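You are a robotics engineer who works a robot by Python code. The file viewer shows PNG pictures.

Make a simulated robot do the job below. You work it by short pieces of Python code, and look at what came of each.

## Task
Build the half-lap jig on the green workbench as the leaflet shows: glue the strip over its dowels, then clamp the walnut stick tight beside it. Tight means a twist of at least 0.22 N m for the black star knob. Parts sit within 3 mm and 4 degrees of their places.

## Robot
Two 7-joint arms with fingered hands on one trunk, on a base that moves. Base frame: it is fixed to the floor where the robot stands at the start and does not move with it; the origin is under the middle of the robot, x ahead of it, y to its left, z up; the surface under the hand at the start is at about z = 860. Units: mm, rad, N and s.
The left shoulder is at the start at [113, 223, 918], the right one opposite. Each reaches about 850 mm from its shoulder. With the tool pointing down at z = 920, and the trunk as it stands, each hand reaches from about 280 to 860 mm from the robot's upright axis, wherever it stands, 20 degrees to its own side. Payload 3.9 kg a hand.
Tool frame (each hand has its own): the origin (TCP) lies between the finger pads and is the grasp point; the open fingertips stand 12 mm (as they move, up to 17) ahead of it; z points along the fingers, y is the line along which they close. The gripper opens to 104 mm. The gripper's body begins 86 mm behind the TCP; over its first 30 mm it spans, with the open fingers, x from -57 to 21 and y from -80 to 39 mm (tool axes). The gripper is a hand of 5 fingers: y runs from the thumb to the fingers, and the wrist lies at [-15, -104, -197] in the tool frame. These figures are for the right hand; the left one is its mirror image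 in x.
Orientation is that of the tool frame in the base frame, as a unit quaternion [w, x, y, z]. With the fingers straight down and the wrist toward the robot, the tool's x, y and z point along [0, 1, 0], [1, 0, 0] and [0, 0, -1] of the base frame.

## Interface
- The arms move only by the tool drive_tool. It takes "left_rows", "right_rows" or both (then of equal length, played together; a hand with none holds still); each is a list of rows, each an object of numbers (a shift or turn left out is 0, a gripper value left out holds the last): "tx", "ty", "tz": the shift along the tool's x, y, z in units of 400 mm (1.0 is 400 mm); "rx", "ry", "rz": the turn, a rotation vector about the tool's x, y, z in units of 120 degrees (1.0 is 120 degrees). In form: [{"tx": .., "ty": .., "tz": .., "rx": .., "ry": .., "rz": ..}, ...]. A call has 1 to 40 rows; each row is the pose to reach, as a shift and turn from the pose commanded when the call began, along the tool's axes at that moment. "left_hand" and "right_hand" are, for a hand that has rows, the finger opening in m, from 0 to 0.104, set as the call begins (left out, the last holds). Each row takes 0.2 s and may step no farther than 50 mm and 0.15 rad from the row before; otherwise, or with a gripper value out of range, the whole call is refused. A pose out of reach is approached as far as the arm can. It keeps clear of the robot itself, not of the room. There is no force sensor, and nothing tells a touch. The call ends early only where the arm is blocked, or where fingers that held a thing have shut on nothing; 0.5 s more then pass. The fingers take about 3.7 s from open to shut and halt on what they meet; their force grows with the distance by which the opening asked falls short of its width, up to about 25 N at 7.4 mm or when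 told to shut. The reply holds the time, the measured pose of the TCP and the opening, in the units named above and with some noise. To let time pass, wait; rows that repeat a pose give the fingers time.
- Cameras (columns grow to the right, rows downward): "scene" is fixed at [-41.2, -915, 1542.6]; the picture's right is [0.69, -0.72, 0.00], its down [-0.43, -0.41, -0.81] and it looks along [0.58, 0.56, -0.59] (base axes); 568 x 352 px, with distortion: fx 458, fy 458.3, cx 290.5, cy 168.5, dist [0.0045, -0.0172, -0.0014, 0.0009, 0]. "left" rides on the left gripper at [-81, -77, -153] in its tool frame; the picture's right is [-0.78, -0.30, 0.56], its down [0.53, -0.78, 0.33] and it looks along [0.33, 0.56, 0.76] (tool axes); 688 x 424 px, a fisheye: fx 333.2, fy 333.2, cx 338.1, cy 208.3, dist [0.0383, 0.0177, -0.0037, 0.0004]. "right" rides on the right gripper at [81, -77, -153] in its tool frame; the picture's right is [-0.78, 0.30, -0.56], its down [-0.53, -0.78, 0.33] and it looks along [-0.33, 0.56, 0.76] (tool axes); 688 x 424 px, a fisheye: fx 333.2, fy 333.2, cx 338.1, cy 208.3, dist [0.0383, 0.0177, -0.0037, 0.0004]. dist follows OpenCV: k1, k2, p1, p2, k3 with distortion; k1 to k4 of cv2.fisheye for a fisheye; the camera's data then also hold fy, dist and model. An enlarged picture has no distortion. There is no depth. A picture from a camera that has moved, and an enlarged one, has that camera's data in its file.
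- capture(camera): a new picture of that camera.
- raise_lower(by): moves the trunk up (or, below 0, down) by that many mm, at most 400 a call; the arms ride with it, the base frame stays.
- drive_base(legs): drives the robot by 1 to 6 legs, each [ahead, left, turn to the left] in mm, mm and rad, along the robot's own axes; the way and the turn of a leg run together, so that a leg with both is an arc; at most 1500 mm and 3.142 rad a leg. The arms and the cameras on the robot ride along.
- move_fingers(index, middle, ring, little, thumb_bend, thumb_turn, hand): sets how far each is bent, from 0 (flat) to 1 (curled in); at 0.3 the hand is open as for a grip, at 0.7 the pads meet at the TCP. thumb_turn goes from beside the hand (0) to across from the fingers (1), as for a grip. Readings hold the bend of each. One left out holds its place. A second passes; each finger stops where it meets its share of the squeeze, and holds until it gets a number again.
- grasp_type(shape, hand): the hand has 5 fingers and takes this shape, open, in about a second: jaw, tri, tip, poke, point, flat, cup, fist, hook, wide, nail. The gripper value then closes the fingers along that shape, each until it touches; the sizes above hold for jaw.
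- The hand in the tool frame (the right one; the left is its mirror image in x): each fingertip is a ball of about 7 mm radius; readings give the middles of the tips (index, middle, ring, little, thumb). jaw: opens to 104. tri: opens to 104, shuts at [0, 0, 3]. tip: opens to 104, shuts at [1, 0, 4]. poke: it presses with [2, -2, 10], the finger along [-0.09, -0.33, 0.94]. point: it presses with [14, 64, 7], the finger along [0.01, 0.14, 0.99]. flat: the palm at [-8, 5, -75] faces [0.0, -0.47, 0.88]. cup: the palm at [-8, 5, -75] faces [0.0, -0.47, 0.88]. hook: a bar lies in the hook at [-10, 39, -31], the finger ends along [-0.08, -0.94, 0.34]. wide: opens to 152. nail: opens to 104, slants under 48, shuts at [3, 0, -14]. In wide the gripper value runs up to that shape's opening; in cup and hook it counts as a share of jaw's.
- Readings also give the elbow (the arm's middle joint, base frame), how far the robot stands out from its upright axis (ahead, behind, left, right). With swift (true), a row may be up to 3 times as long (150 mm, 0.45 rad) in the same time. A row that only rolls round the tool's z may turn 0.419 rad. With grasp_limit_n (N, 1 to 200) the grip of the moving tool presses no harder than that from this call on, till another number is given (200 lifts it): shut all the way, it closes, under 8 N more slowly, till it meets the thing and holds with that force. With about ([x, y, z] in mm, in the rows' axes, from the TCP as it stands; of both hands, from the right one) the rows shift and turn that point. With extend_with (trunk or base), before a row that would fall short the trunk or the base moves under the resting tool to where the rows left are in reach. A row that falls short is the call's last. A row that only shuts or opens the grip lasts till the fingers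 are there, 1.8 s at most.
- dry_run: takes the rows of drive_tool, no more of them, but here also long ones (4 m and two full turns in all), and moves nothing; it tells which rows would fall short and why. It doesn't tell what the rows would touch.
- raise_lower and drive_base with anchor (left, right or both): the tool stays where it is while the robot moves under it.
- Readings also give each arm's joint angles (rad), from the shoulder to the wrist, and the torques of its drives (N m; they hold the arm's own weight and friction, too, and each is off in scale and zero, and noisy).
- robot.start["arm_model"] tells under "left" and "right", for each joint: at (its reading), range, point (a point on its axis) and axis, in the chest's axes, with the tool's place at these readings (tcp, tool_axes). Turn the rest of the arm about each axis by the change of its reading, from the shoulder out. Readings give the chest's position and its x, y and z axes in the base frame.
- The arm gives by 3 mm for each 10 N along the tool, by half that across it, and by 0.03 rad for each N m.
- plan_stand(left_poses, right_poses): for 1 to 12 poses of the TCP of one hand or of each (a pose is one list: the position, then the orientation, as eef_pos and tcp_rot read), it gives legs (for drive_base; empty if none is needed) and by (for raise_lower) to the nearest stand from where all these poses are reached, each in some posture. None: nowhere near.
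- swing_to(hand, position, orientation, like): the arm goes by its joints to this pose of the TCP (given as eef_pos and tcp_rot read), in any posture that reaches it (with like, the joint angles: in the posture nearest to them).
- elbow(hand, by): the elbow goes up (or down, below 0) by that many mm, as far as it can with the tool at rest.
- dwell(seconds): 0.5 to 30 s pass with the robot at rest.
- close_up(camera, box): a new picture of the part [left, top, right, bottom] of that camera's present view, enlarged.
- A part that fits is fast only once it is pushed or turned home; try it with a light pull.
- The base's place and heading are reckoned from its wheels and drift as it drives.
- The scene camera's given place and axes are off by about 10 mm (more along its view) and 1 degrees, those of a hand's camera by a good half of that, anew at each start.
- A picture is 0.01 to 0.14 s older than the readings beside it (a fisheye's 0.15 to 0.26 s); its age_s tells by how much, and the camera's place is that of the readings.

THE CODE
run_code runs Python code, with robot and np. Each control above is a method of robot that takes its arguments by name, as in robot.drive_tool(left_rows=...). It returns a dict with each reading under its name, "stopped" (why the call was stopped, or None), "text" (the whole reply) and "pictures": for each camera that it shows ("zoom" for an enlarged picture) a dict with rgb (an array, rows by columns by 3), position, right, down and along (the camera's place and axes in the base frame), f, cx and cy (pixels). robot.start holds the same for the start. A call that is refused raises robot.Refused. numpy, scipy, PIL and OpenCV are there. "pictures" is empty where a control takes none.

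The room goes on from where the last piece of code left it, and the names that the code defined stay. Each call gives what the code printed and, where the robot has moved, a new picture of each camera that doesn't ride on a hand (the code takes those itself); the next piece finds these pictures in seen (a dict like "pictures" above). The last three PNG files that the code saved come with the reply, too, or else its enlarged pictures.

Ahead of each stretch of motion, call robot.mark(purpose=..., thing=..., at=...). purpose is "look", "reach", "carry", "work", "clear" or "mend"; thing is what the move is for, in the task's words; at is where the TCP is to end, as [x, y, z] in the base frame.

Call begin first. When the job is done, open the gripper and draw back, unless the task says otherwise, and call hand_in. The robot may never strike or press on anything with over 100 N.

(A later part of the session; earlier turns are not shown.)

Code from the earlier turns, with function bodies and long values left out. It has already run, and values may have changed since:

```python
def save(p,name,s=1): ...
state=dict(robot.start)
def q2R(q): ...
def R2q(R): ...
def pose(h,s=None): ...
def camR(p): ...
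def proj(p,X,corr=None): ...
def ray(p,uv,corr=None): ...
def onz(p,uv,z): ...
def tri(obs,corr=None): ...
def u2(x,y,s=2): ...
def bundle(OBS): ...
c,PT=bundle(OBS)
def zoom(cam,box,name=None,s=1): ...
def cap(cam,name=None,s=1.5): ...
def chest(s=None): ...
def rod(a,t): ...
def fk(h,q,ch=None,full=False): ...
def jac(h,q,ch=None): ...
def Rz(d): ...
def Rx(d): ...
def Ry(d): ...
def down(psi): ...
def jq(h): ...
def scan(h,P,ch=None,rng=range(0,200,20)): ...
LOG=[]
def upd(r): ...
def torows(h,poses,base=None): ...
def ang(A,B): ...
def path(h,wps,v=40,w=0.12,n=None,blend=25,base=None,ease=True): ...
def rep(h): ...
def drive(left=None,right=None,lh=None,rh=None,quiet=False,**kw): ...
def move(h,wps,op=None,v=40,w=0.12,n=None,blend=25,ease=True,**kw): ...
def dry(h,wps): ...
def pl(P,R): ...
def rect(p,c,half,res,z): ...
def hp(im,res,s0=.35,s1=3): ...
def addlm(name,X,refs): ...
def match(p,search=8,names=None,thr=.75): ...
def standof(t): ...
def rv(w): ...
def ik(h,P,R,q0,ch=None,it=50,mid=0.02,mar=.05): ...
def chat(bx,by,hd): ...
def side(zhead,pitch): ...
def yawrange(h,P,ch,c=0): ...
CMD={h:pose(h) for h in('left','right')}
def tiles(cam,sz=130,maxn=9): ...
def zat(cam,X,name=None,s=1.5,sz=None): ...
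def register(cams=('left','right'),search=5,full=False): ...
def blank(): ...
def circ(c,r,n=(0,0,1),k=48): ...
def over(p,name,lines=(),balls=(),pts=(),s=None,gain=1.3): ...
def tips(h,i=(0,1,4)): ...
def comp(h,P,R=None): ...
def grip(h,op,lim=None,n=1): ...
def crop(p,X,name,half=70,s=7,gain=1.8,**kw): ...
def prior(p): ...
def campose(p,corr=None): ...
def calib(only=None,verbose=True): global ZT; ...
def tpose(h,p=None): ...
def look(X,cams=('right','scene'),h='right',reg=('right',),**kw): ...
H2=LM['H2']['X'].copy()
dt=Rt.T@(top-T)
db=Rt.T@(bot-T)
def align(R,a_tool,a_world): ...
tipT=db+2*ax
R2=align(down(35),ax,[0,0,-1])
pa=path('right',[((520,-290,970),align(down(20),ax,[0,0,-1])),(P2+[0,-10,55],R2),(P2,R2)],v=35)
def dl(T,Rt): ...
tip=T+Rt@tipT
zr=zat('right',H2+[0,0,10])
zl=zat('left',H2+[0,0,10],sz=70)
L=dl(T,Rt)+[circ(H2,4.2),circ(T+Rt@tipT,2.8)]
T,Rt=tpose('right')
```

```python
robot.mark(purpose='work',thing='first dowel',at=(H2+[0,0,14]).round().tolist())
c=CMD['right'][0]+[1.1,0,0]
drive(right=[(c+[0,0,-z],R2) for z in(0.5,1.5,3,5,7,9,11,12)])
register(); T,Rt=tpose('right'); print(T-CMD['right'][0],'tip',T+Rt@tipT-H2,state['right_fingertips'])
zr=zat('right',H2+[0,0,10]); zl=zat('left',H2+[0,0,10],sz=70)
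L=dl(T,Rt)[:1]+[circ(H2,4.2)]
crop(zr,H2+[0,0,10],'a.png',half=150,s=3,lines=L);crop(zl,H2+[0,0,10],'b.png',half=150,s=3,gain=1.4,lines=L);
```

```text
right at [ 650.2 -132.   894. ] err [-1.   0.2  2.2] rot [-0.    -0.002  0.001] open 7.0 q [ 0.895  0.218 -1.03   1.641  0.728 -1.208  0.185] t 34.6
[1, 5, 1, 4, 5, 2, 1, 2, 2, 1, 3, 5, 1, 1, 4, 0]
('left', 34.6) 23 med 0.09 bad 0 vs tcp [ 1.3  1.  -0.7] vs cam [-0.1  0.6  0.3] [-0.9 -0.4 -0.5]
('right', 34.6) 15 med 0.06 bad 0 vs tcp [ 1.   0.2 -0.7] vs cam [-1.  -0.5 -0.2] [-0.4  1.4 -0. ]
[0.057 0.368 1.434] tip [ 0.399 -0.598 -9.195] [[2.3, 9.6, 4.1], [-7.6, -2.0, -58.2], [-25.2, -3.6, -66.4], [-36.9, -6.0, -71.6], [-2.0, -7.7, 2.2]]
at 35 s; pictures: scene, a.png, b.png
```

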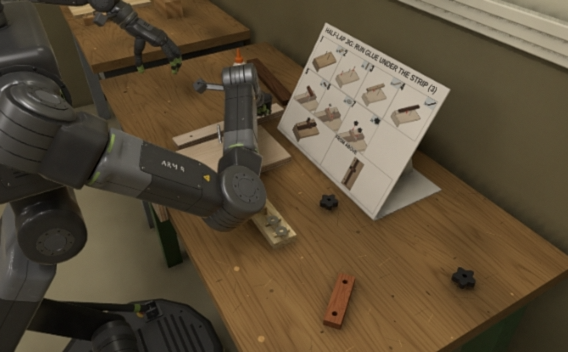

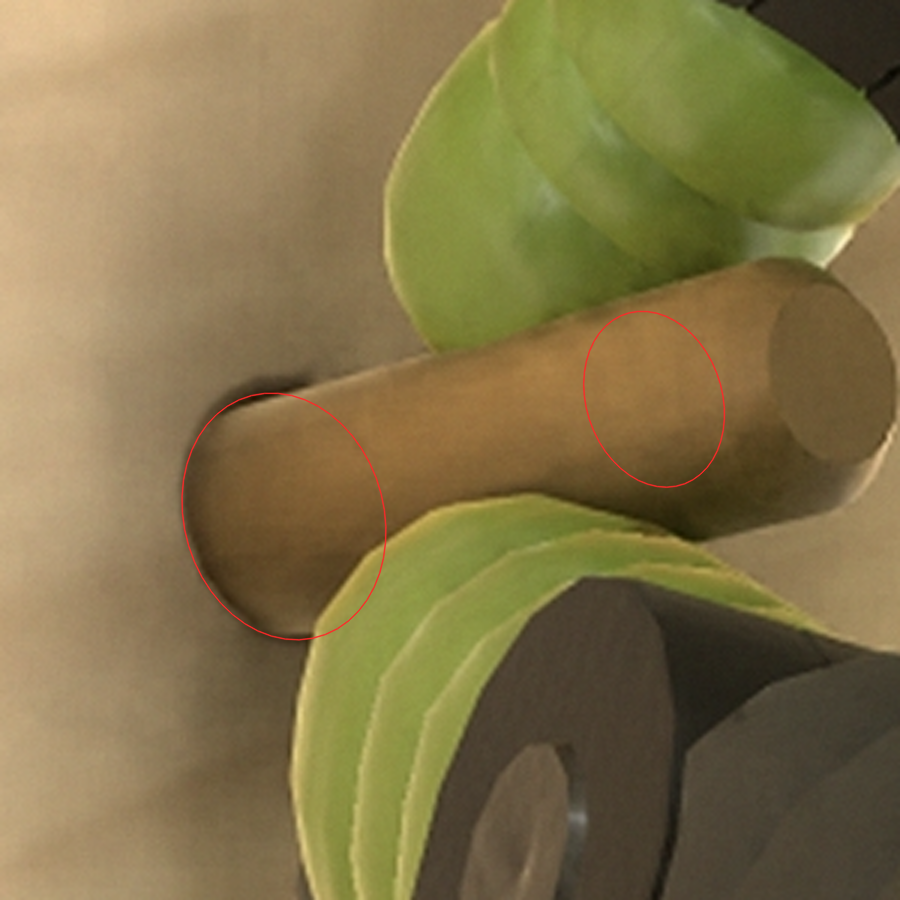

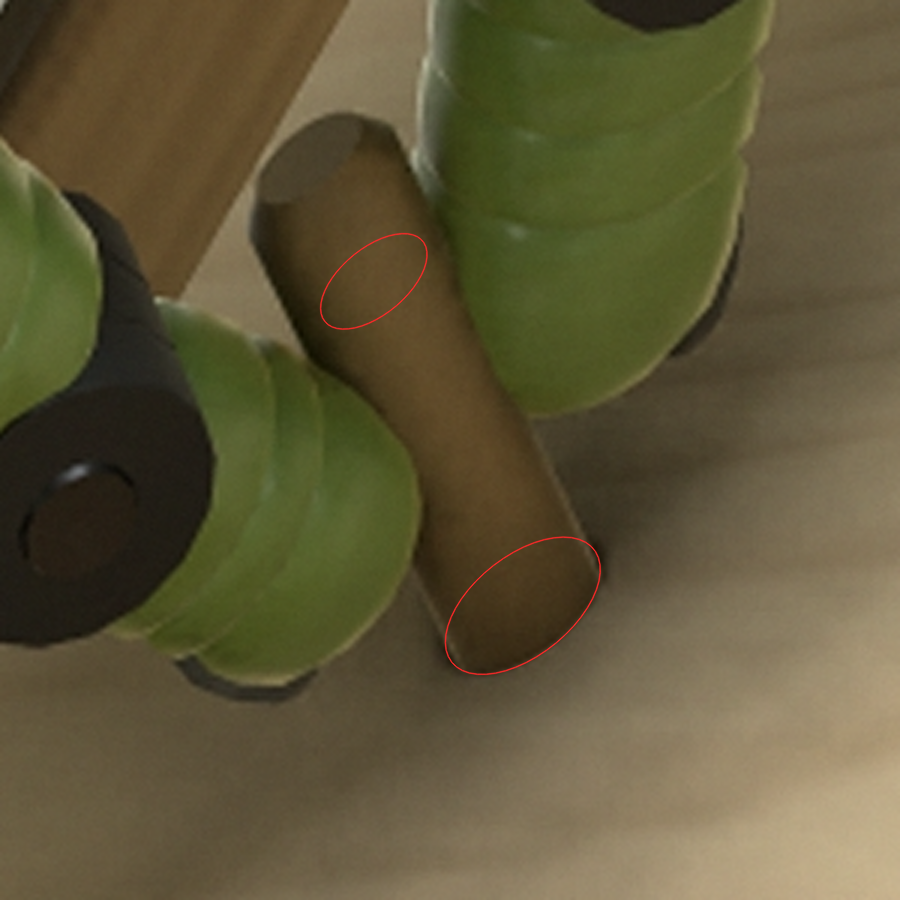

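```python
cr=crop(zr,H2+[0,0,10],None,half=150,s=3);cl=crop(zl,H2+[0,0,10],None,half=150,s=3)
top,e=tri([(cr,u2(833,372,3)),(cl,u2(310,158,3))]); print(top-H2,e,Rt.T@(top-T))
def force(h,a,b):
    J=jac(h,np.array(b[h+'_joint angles']),chest(b))[:3]/1000; d=np.array(b[h+'_joint torques'])-np.array(a[h+'_joint torques'])
    return np.linalg.lstsq(J.T,d,rcond=None)[0].round(1),d.round(2)
for i in(-3,-2,-1): print(force('right',LOG[i-1],LOG[i]))
crop(zl,H2+[0,0,2],'a.png',half=60,s=8,gain=1.6);crop(zr,H2+[0,0,2],'b.png',half=70,s=7,gain=1.6);
```

```text
[ 1.572 -1.98  26.856] [0.18, 0.18] [ -1.007   1.848 -11.354]
(array([ 0.2,  0.4, -0.9]), array([-0.18,  0.03, -0.6 , -0.14,  0.13,  0.11, -0.08]))
(array([ 1.3,  1. , -0.9]), array([-0.38, -0.46,  0.23, -0.24, -0.01,  0.1 ,  0.03]))
(array([ 0.3,  1.1, -4.6]), array([-2.11,  0.18, -1.5 , -1.  ,  0.07, -0.47,  0.01]))
at 35 s; pictures: a.png, b.png
```

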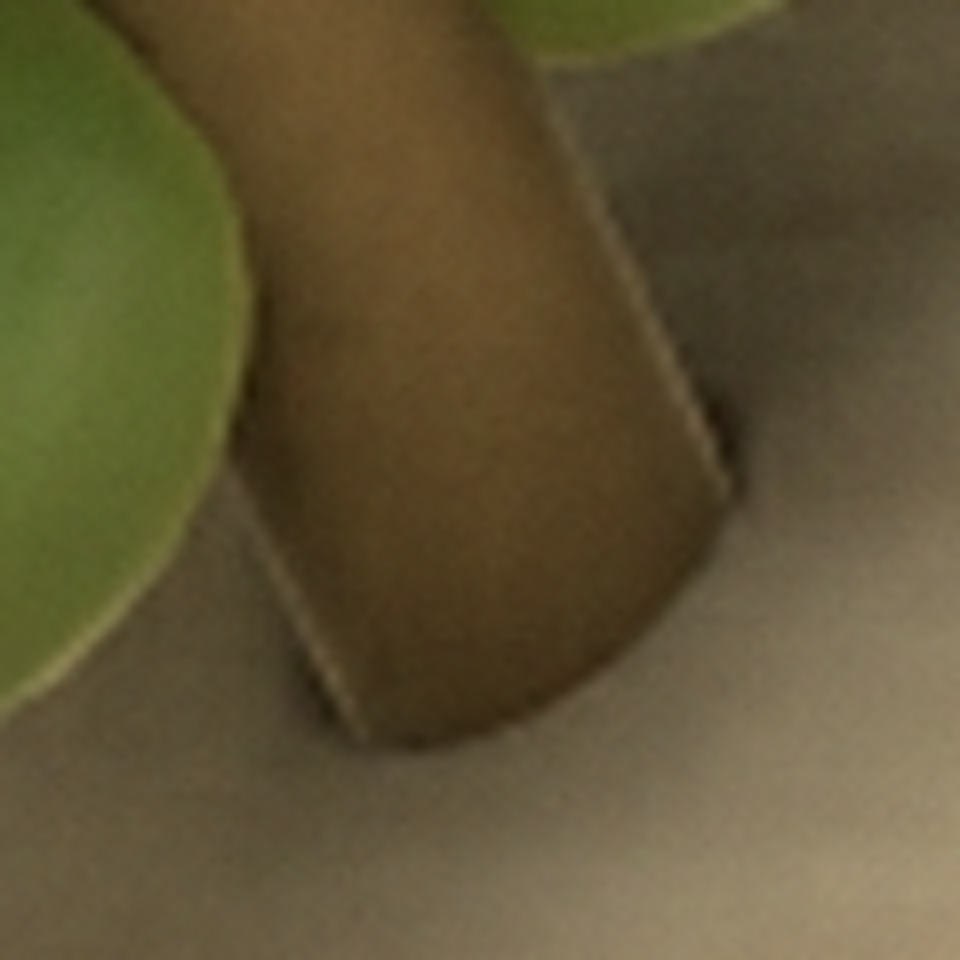

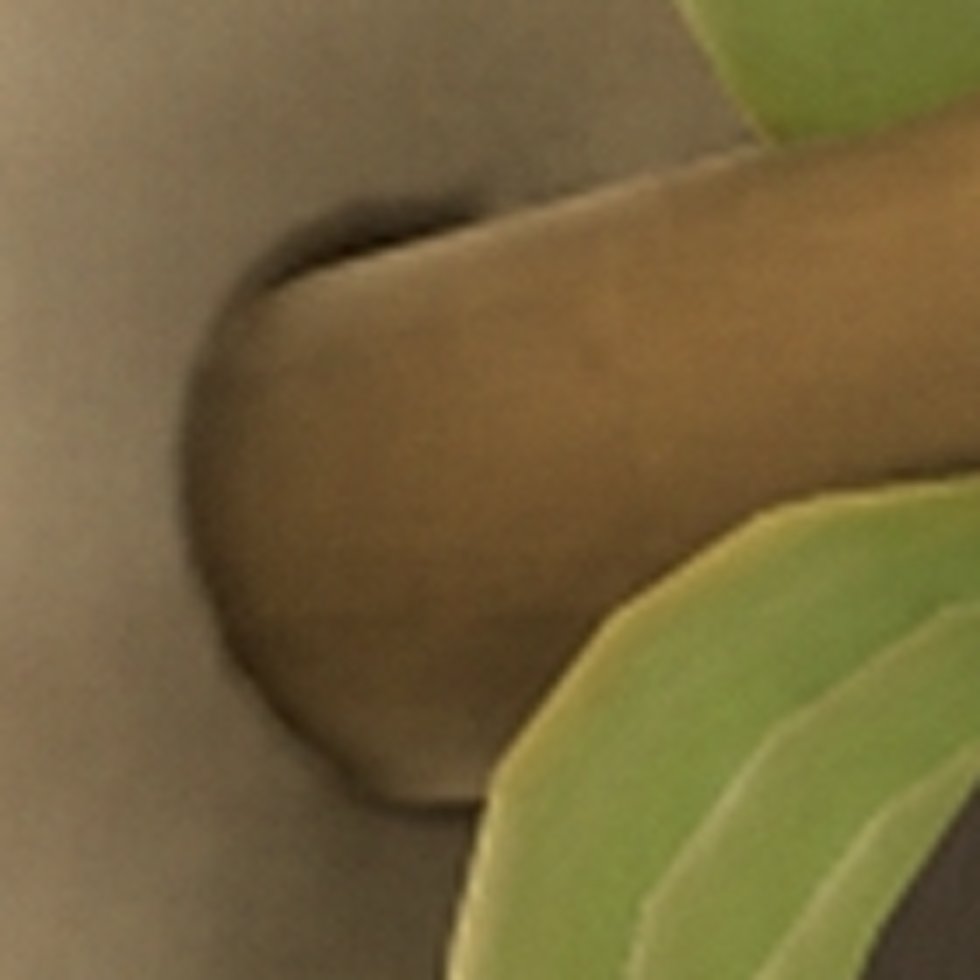

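```python
c=CMD['right'][0]+[-.9,1.3,0]
drive(right=[(c+[0,0,-z],R2) for z in(0,.5,1.5,2.5,3.5)],rh=0,grasp_limit_n=12)
register(); T,Rt=tpose('right'); print(T-CMD['right'][0],T-H2,state['right_fingertips'],force('right',LOG[-3],LOG[-1]))
zr=zat('right',H2+[0,0,10]); zl=zat('left',H2+[0,0,10],sz=70)
L=[circ(top,2.8),circ(H2,4.2)]
cr=crop(zr,H2+[0,0,13],'a.png',half=150,s=3,lines=L);cl=crop(zl,H2+[0,0,13],'b.png',half=150,s=3,gain=1.4,lines=L);
```

```text
right at [ 649.8 -131.   891.2] err [-0.5 -0.1  2.9] rot [ 0.001 -0.005  0.001] open 7.0 q [ 0.89   0.216 -1.031  1.642  0.721 -1.204  0.188] t 35.9
[2, 5, 1, 4, 5, 2, 1, 3, 2, 1, 3, 2, 5, 1, 4]
('left', 35.9) 25 med 0.10 bad 0 vs tcp [ 1.1  0.8 -0.4] vs cam [-0.1  1.1 -0.2] [-1.5 -0.5 -0.1]
('right', 35.9) 16 med 0.06 bad 0 vs tcp [0.9 0.6 0.8] vs cam [1.  0.2 0.7] [-1.3  0.2 -1.2]
[0.418 0.542 3.661] [-0.424 -0.585 14.129] [[1.8, 8.9, 3.0], [-7.6, -2.0, -58.2], [-25.2, -3.6, -66.4], [-36.9, -6.0, -71.6], [-1.3, -7.9, 1.7]] (array([-3.8, -0.3, -4.4]), array([-3.08,  0.93, -2.52, -0.46,  0.24, -0.82, -0.07]))
at 36 s; pictures: scene, a.png, b.png
```

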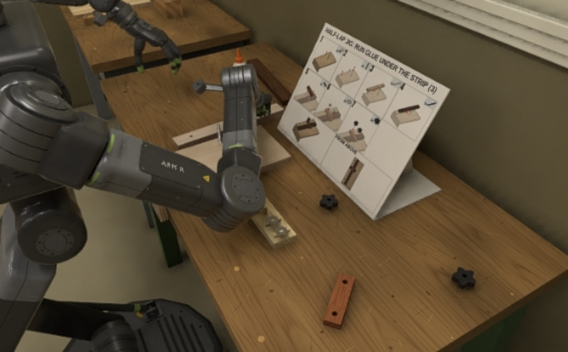

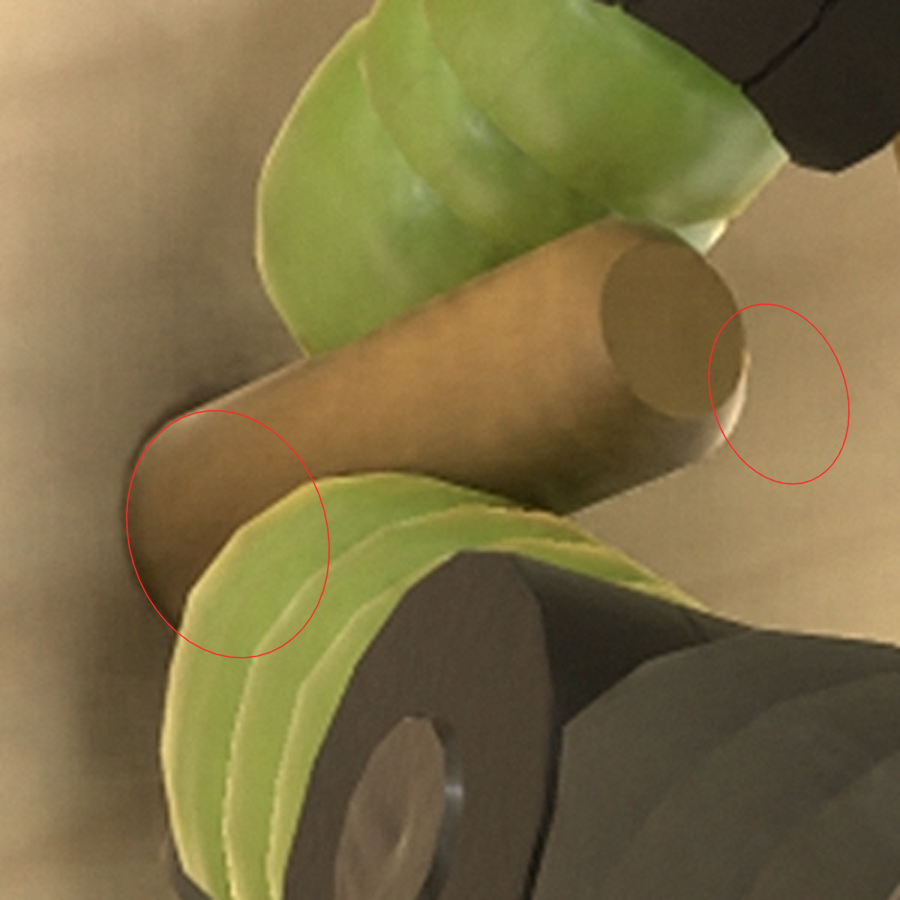

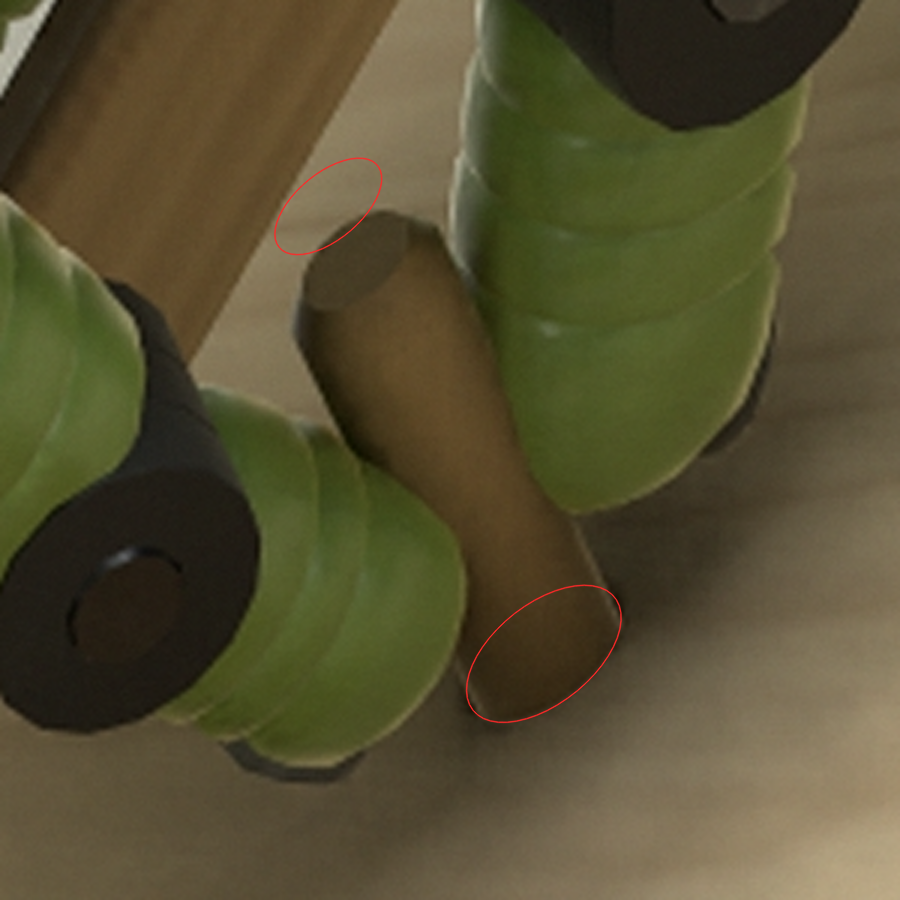

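```python
top,e=tri([(cr,u2(674,328,3)),(cl,u2(355,261,3))]); print(top-H2,e,Rt.T@(top-T))
for l in LOG[-6:]: print(l['right_joint torques'])
```

```text
[-0.354  1.425 26.106] [0.04, 0.04] [  1.341   1.878 -11.924]
[9.46, 5.49, 5.69, 3.04, -0.32, 0.54, 0.03]
[15.71, -1.53, 6.41, 4.58, -0.1, 0.63, 0.01]
[15.53, -1.5, 5.81, 4.44, 0.03, 0.74, -0.07]
[15.15, -1.96, 6.04, 4.2, 0.02, 0.84, -0.04]
[13.04, -1.78, 4.54, 3.2, 0.09, 0.37, -0.03]
[12.07, -1.03, 3.52, 3.74, 0.26, 0.02, -0.11]
at 36 s; pictures: none, as the robot has not moved
```

```python
c=CMD['right'][0]+[.2,-.5,0]; R=down(35)
drive(right=[(c+[0,0,1],R2),(c+[0,0,2],R2),(c+[0,0,4],R2)]+path('right',[(H2+[0,0,46]-R@[2,-2,0]-[.4,.5,0],R)],base=(c+[0,0,4],R2),v=12),rh=24)
r=upd(robot.grasp_type(shape='poke',hand='right')); print(state['right_fingertips'],state['right_opening'])
register(); T,Rt=tpose('right'); print(T-CMD['right'][0],T-H2)
zr=zat('right',H2+[0,0,25]); zl=zat('left',H2+[0,0,25],sz=70)
cr=crop(zr,H2+[0,0,25],'a.png',half=190,s=2.5,lines=L,balls=tips('right',(0,)));cl=crop(zl,H2+[0,0,25],'b.png',half=190,s=2.5,gain=1.4,lines=L,balls=tips('right',(0,)));
```

```text
right at [ 654.5 -129.   924.1] err [1.  1.8 0.2] rot [-0.001 -0.002 -0.001] open 24.0 q [ 0.972  0.176 -1.005  1.609  0.798 -1.314  0.194] t 37.8
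[[0.4, 5.4, 5.0], [-9.0, -4.4, -41.6], [-25.0, -7.0, -50.4], [-38.9, -9.6, -55.0], [11.2, -0.4, -38.8]] 0.1
[1, 3, 1, 2, 5, 3, 3, 1, 4, 2, 4, 8, 4, 0, 1, 3]
('left', 39.4) 23 med 0.11 bad 0 vs tcp [ 1.   1.  -0.5] vs cam [ 0.7 -1.3  0.8] [-1.7 -0.3 -1. ]
('right', 39.4) 22 med 0.05 bad 0 vs tcp [ 0.1  0.1 -0.5] vs cam [-0.8 -1.1  1.3] [-0.5  1.7 -0.8]
[ 1.039  1.751 -0.479] [ 3.424  0.76  45.521]
at 39 s; pictures: scene, a.png, b.png
```

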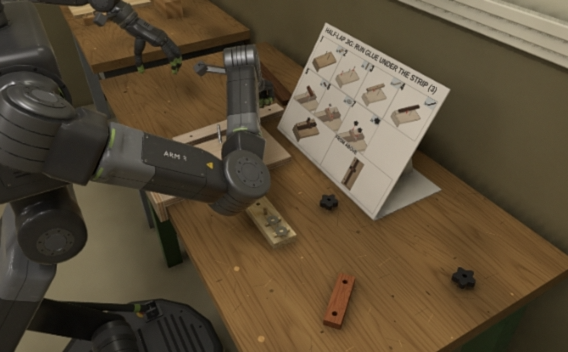

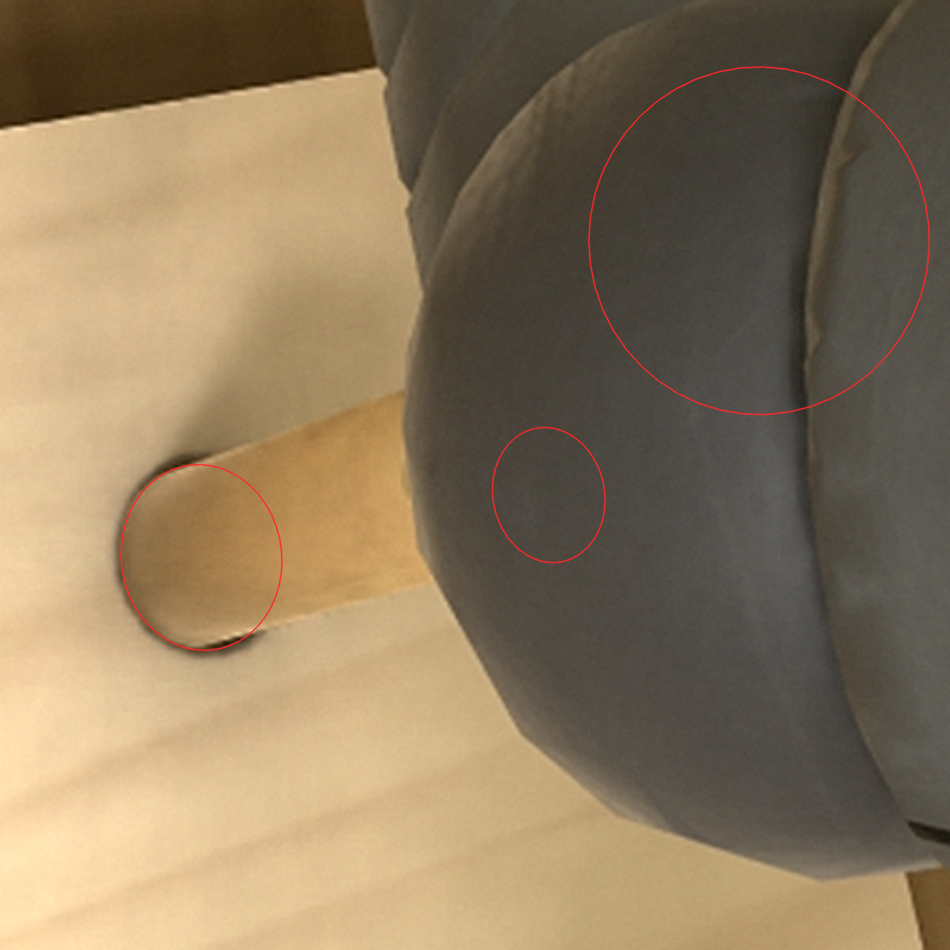

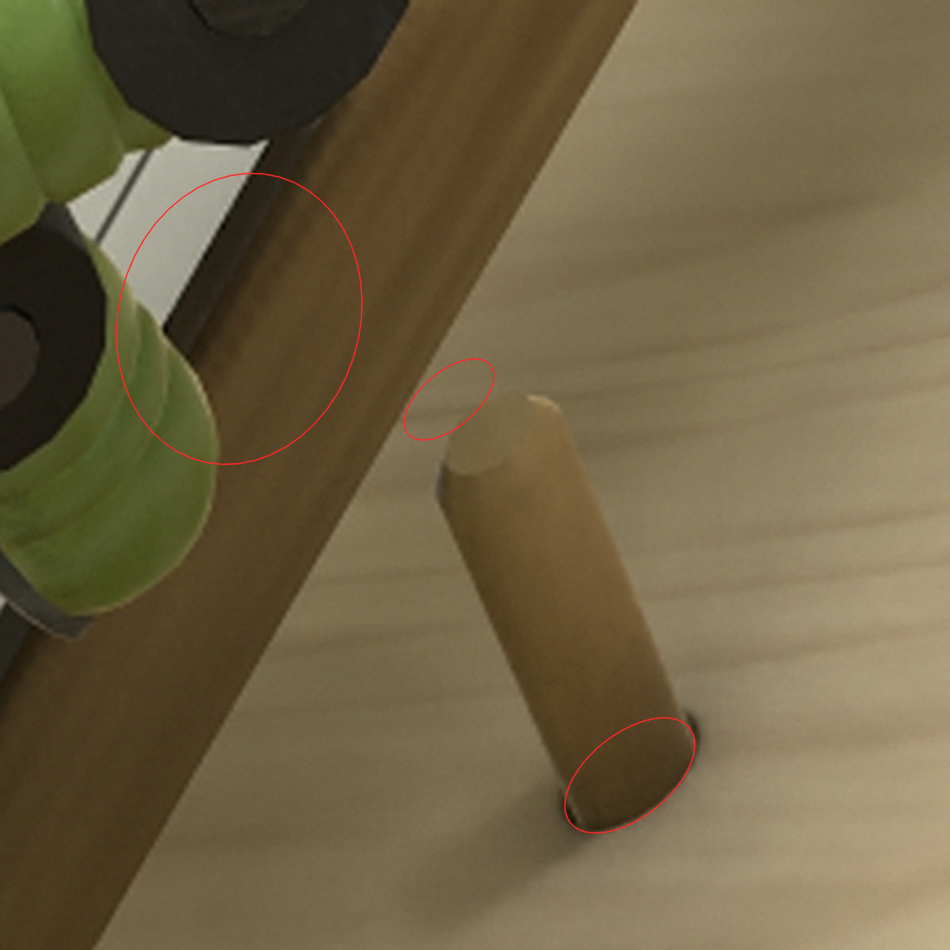

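```python
top=onz(cl,u2(488,435,2.5),H2[2]+26.1); print(top-H2)
tg=comp('right',top+[0,0,9.5]-R@[2.4,0.3,3.4]); move('right',[tg],v=6)
register(); T,Rt=tpose('right'); print(state['right_fingertips'],'ball-top',tips('right',(0,))[0][0]-top)
zl=zat('left',H2+[0,0,25],sz=70)
cl=crop(zl,H2+[0,0,25],'b.png',half=190,s=2.5,gain=1.4,lines=[circ(top,2.8)],balls=tips('right',(0,)));
```

```text
[-1.366  1.083 26.1  ]
right at [ 651.3 -131.6  917.6] err [1.4 1.  0.3] rot [-0.002 -0.004 -0.001] open 0.1 q [ 0.956  0.19  -1.009  1.625  0.792 -1.306  0.194] t 40.3
[1, 3, 1, 2, 5, 3, 3, 1, 4, 1, 3, 3, 3, 8, 2, 0]
('left', 40.3) 23 med 0.11 bad 0 vs tcp [ 0.9  0.9 -0.5] vs cam [ 0.6 -1.4  0.8] [-1.5 -0.4 -0.9]
('right', 40.3) 20 med 0.06 bad 1 vs tcp [-0.4 -0.5  0.2] vs cam [-0.5 -0.5  0.1] [ 0.4  1.3 -0.4]
[[2.0, 0.9, 3.2], [-8.7, -4.1, -47.2], [-25.5, -7.4, -56.0], [-36.7, -7.7, -62.3], [6.0, -3.6, -41.2]] ball-top [ 0.777 -1.287 10.643]
at 40 s; pictures: scene, b.png
```

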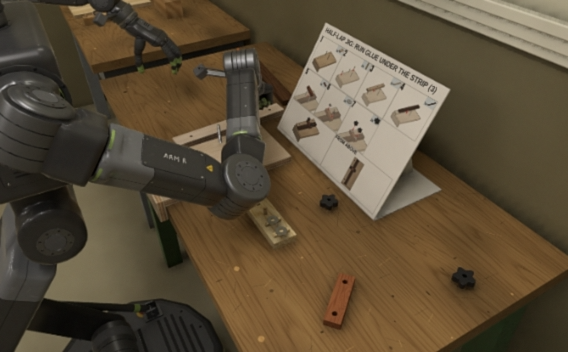

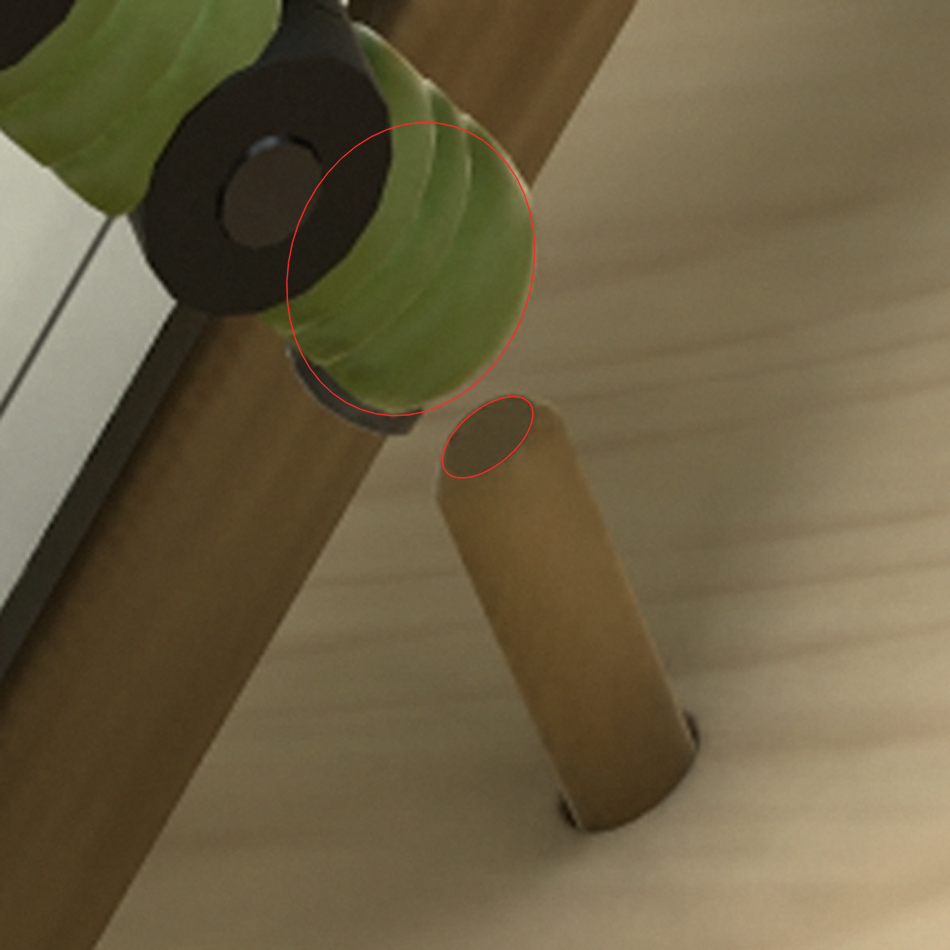

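```python
ref=LOG[-1]; c=CMD['right'][0]+[0,.4,0]
drive(right=[(c+[0,0,-z],R) for z in(2.5,4.5,6.5,8.5,10.5,12.2,13.6)])
def chk(H,z=18):
    global T,Rt,cl,zl
    register(); T,Rt=tpose('right'); print('defl',T-CMD['right'][0],state['right_fingertips'][0],'ball-H',tips('right',(0,))[0][0]-H,force('right',ref,LOG[-1]))
    zl=zat('left',H+[0,0,z],sz=70)
    cl=crop(zl,H+[0,0,z],'b.png',half=190,s=2.5,gain=1.4,lines=[circ(H+[0,0,15],2.8),circ(H,4.2)],balls=tips('right',(0,)))
chk(H2)
```

```text
right at [ 651.  -132.4  911.4] err [ 1.1 -0.2  7.7] rot [ 0.004 -0.013 -0.001] open 0.1 q [ 0.941  0.194 -1.012  1.62   0.778 -1.281  0.187] t 42.2
[1, 3, 1, 2, 4, 3, 3, 1, 4, 1, 4, 8, 3, 3, 1, 0]
('left', 42.2) 22 med 0.10 bad 0 vs tcp [ 0.1  0.5 -0.6] vs cam [-0.2 -0.9  0.3] [-0.8 -1.  -0.6]
('right', 42.2) 20 med 0.06 bad 0 vs tcp [-0.2  1.2 -1. ] vs cam [-1.4 -1.6 -0.1] [-1.2  2.8  0.4]
defl [0.996 1.016 6.626] [2.7, -2.1, 2.5] ball-H [-3.521 -0.379 29.974] (array([ -2. ,   0.2, -11. ]), array([-5.43,  1.54, -4.13, -2.62,  0.43, -1.78,  0.02]))
at 42 s; pictures: scene, b.png
```

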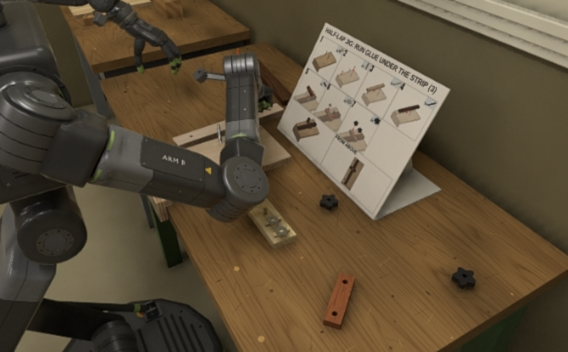

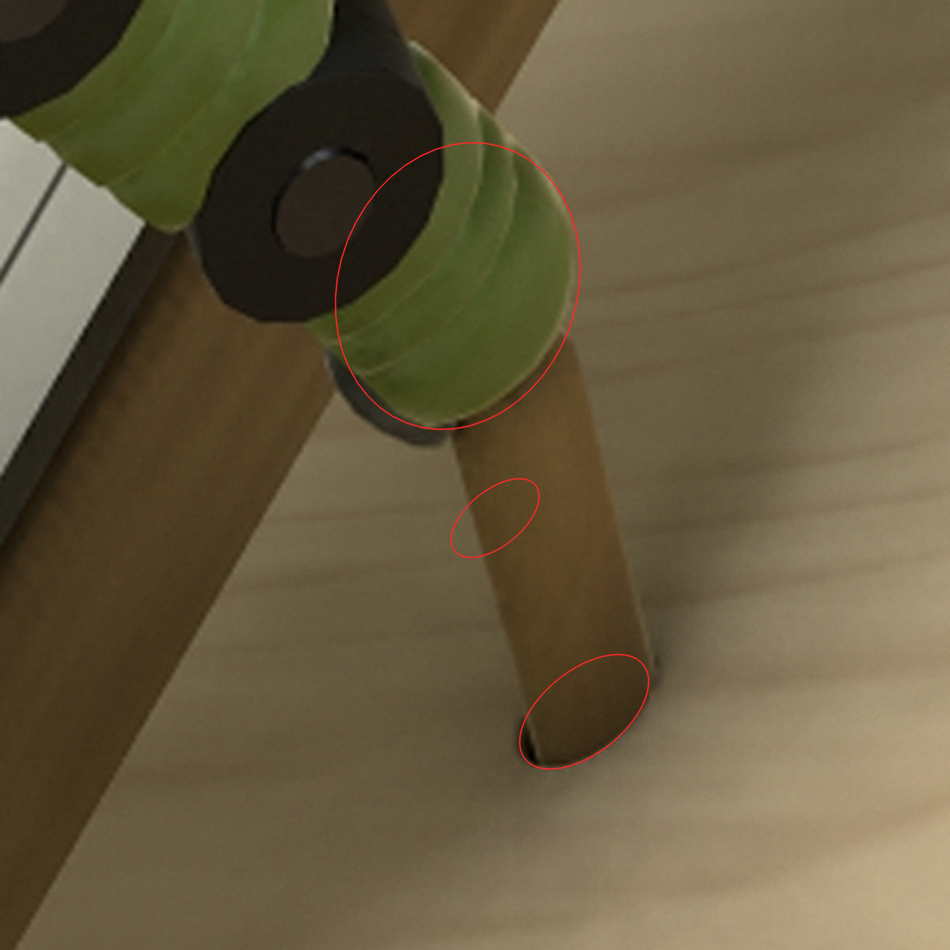

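```python
c=CMD['right'][0].copy(); y=R[:,1]
drive(right=[(c+[2.2,.1,0],R),(c+[4,.3,-.5],R),(c+[4,.3,-2]+.6*y,R),(c+[4,.3,-4]+1.3*y,R)])
chk(H2)
zr=zat('right',H2+[0,0,10]); crop(zr,H2+[0,0,10],'a.png',half=150,s=3,lines=[circ(H2,4.2),circ(H2+[0,0,15],4)]);
```

```text
right at [ 655.4 -130.5  907.7] err [0.5 0.6 8. ] rot [ 0.005 -0.012  0.004] open 0.1 q [ 0.942  0.183 -1.014  1.593  0.78  -1.269  0.175] t 43.3
[2, 3, 1, 2, 4, 2, 3, 1, 4, 1, 3, 3, 3, 7, 1, 0]
('left', 43.3) 22 med 0.09 bad 0 vs tcp [ 0.3  0.5 -0.7] vs cam [ 0.  -1.   0.1] [-1.1 -0.2 -0.6]
('right', 43.3) 18 med 0.04 bad 0 vs tcp [ 0.1  0.4 -0.2] vs cam [-0.2 -1.6  0.7] [-1.1  1.5 -1. ]
defl [0.578 1.041 7.764] [2.6, 0.2, 3.0] ball-H [ 3.07   1.934 26.638] (array([  0.3,   0.6, -12.9]), array([-5.61,  1.82, -4.39, -3.36,  0.07, -1.65, -0.14]))
at 43 s; pictures: scene, b.png, a.png
```

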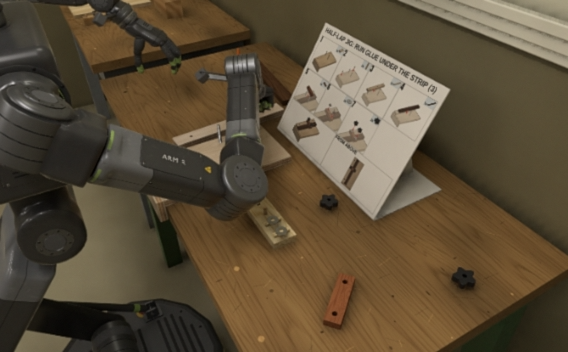

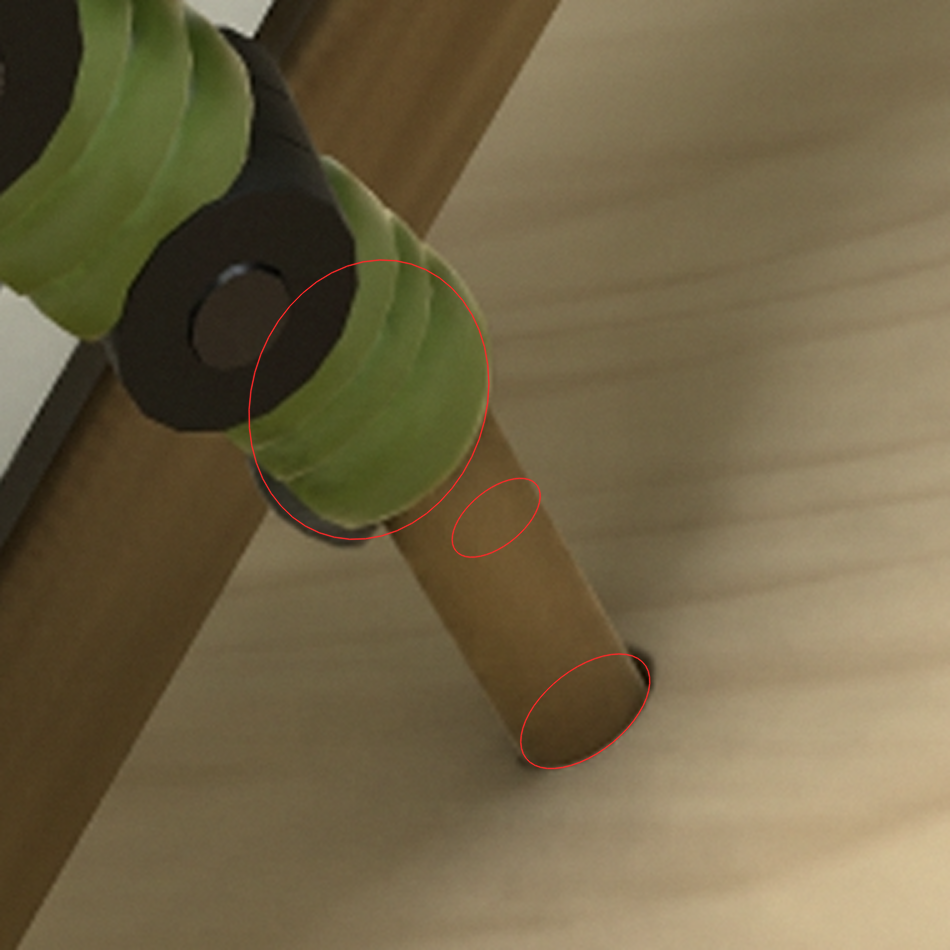

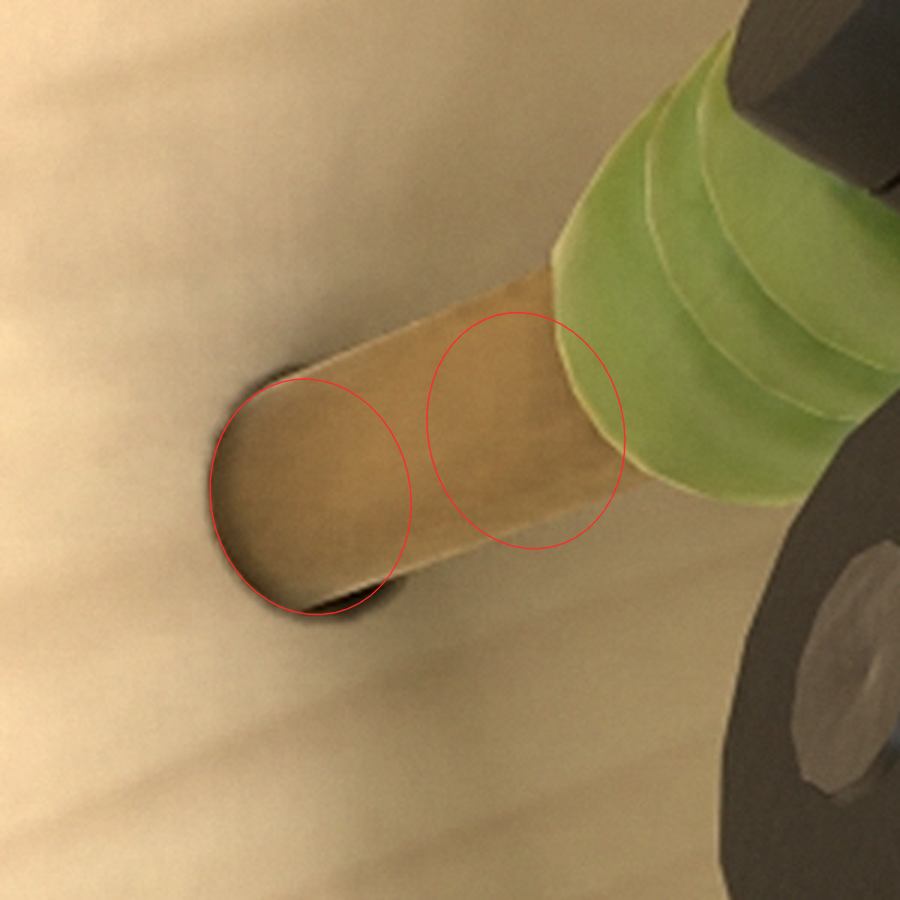

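```python
c=CMD['right'][0].copy()
drive(right=[(c+[-1.3,-.8,-1],R),(c+[-2.1,-1.3,-2.5],R),(c+[-2.2,-1.4,-4.5],R),(c+[-2.2,-1.4,-6.5],R),(c+[-2.2,-1.4,-8],R)])
chk(H2)
```

```text
right at [ 652.6 -130.4  903.1] err [-0.1  2.1 11.4] rot [ 0.006 -0.014  0.001] open 0.1 q [ 0.929  0.188 -1.019  1.6    0.77  -1.258  0.176] t 44.6
[2, 3, 1, 2, 4, 2, 3, 1, 4, 1, 4, 7, 3, 2, 1, 0]
('left', 44.6) 22 med 0.09 bad 0 vs tcp [0.7 0.5 0.2] vs cam [ 0.5 -0.2 -0.8] [-0.9 -0.5 -0.9]
('right', 44.6) 18 med 0.07 bad 0 vs tcp [ 0.1  0.8 -1.1] vs cam [-0.6 -0.5 -1.1] [-1.1  1.8  0.1]
defl [ 0.026  2.937 10.303] [2.6, 0.2, 3.0] ball-H [ 0.325  2.435 21.177] (array([ -1.9,  -0.2, -16.2]), array([-7.89,  2.91, -5.77, -3.89,  0.16, -2.14, -0.1 ]))
at 45 s; pictures: scene, b.png
```

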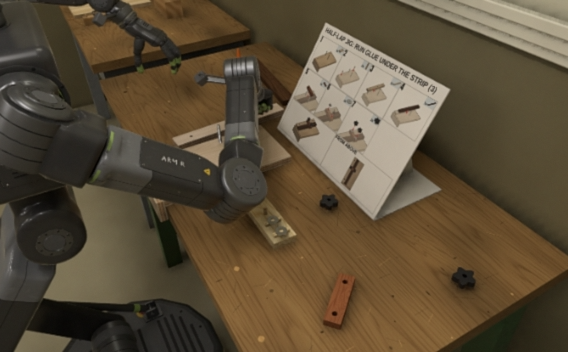

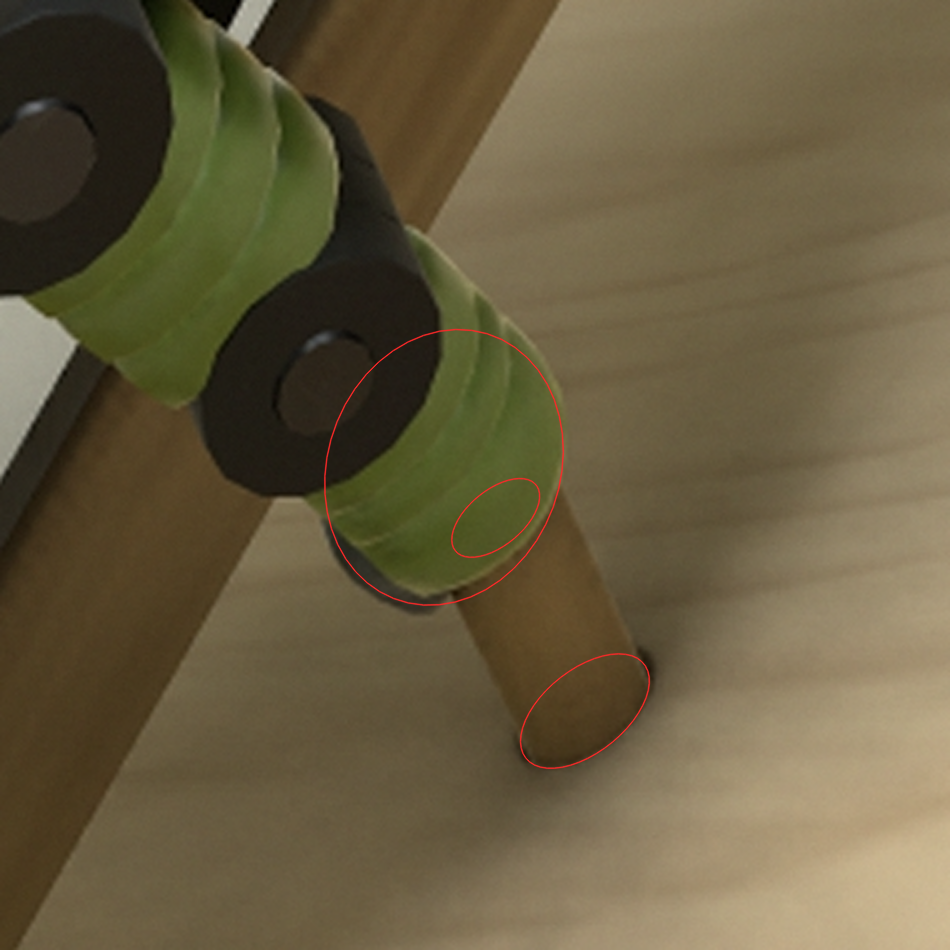

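```python
c=CMD['right'][0].copy()
drive(right=[(c+[0,-1,-1.5],R),(c+[0,-1.8,-3.5],R),(c+[0,-2,-5],R)])
chk(H2)
```

```text
right at [ 652.6 -130.8  901.3] err [-0.1  3.7 14.6] rot [ 0.01  -0.023  0.004] open 0.1 q [ 0.925  0.192 -1.016  1.6    0.771 -1.246  0.171] t 45.8
[2, 3, 1, 3, 4, 2, 3, 1, 3, 1, 3, 7, 3, 2, 1, 0]
('left', 45.8) 22 med 0.10 bad 0 vs tcp [ 0.7  0.6 -0.2] vs cam [ 0.3 -0.1 -0.6] [-1.  -1.1 -0.6]
('right', 45.8) 17 med 0.06 bad 0 vs tcp [0.6 0.6 0.4] vs cam [-1.1 -1.4 -0.6] [-0.9  1.8 -0.3]
defl [ 0.499  4.31  15.007] [2.0, 0.7, 2.7] ball-H [ 1.565  1.616 21.197] (array([ -1.6,  -1.8, -24.2]), array([-11.22,   5.42,  -8.21,  -6.53,   0.13,  -3.18,  -0.24]))
at 46 s; pictures: scene, b.png
```

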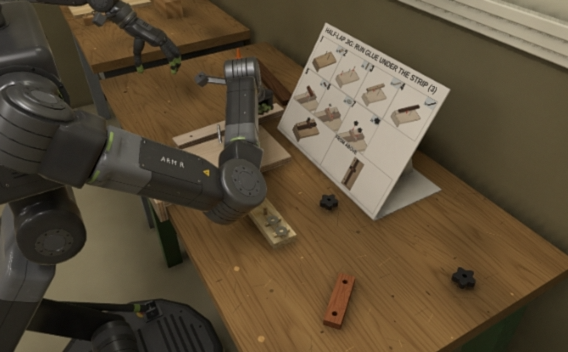

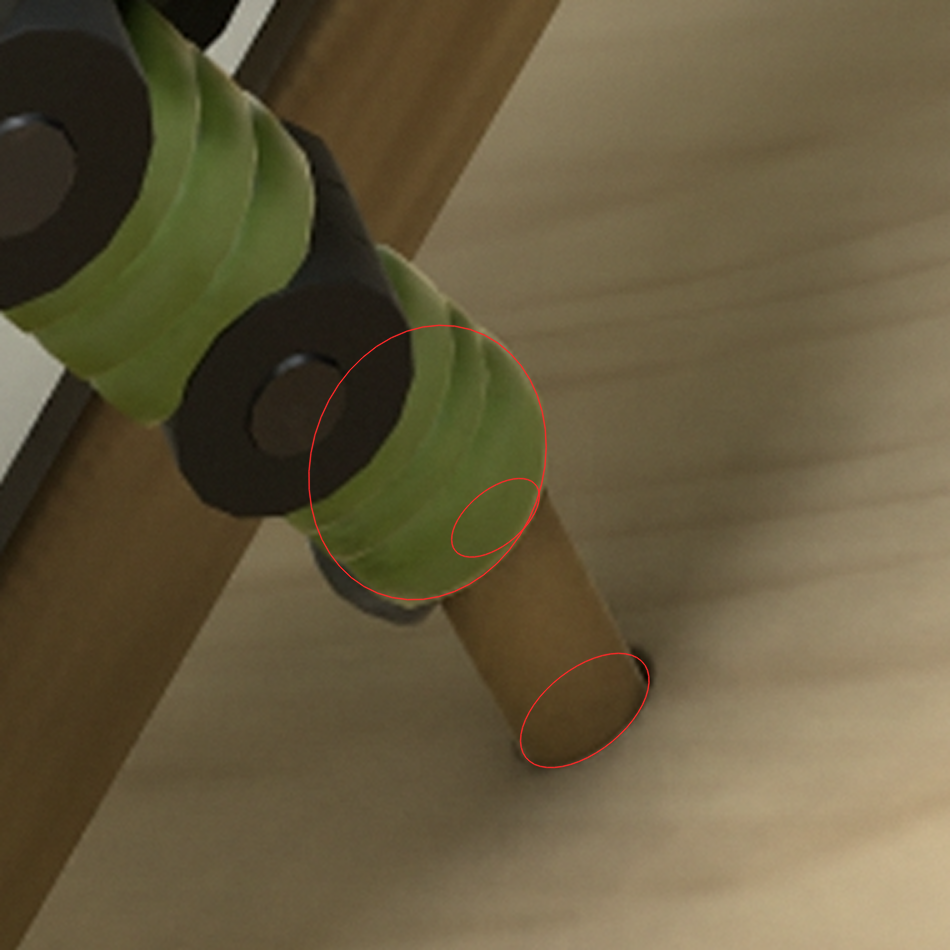

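```python
robot.mark(purpose='clear',thing='first dowel',at=[640,-150,960])
c=CMD['right'][0].copy()
move('right',[(c+[-1,3,16],R),(c+[-1,3,45],R),((640,-150,960),down(32))],v=18,blend=12)
register(('left',)); zl=zat('left',H2+[0,0,15],sz=70); cl=crop(zl,H2+[0,0,10],'c.png',half=110,s=4,gain=1.4,lines=[circ(H2+[0,0,15],2.8),circ(H2,4.2)])
D2=PT['D2'].copy(); robot.mark(purpose='reach',thing='second dowel',at=(D2-[0,0,2]).round().tolist())
upd(robot.grasp_type(shape='tip',hand='right'))
R=down(10)
move('right',[((580,-290,965),down(22)),(D2+[5,0,50],R),(D2+[0,-1,7],R)],op=17,v=32)
register(('right',)); T,Rt=tpose('right'); print('dowel in tool',Rt.T@(D2-T),state['right_fingertips'])
zr,zs=look(D2+[0,0,-2],reg=None,balls=tips('right',(0,4)),pts=[D2])
```

```text
right at [ 640.7 -150.3  960.5] err [ 0.7 -0.3  0.5] rot [ 0.001 -0.003  0.   ] open 0.1 q [ 1.009  0.237 -0.967  1.726  0.827 -1.407  0.278] t 47.4
[1, 5, 1, 4, 5, 2, 1, 2, 2]
('left', 47.4) 23 med 0.08 bad 1 vs tcp [ 0.3  1.4 -0.8] vs cam [ 0.8 -0.4  0.9] [-1.4 -0.8 -1. ]
right at [ 452.8 -379.4  902. ] err [ 1.4 -0.1 -0.6] rot [-0.001 -0.007  0.001] open 14.8 q [ 0.375  1.127 -0.6    2.334  0.829 -1.126  0.499] t 52.1
[2, 2, 1, 0, 1]
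('right', 52.1) 6 med 0.05 bad 0 vs tcp [-0.9 -0.2 -0. ] vs cam [-1.2 -1.2  0.7] [ 0.2  0.3 -0.7]
dowel in tool [ 1.363 -0.297  6.406] [[1.1, 15.1, 4.5], [-8.7, -4.1, -47.2], [-25.5, -7.4, -56.0], [-36.6, -7.8, -61.4], [0.2, -17.1, 2.1]]
at 52 s; pictures: scene, c.png, a.png, b.png
```

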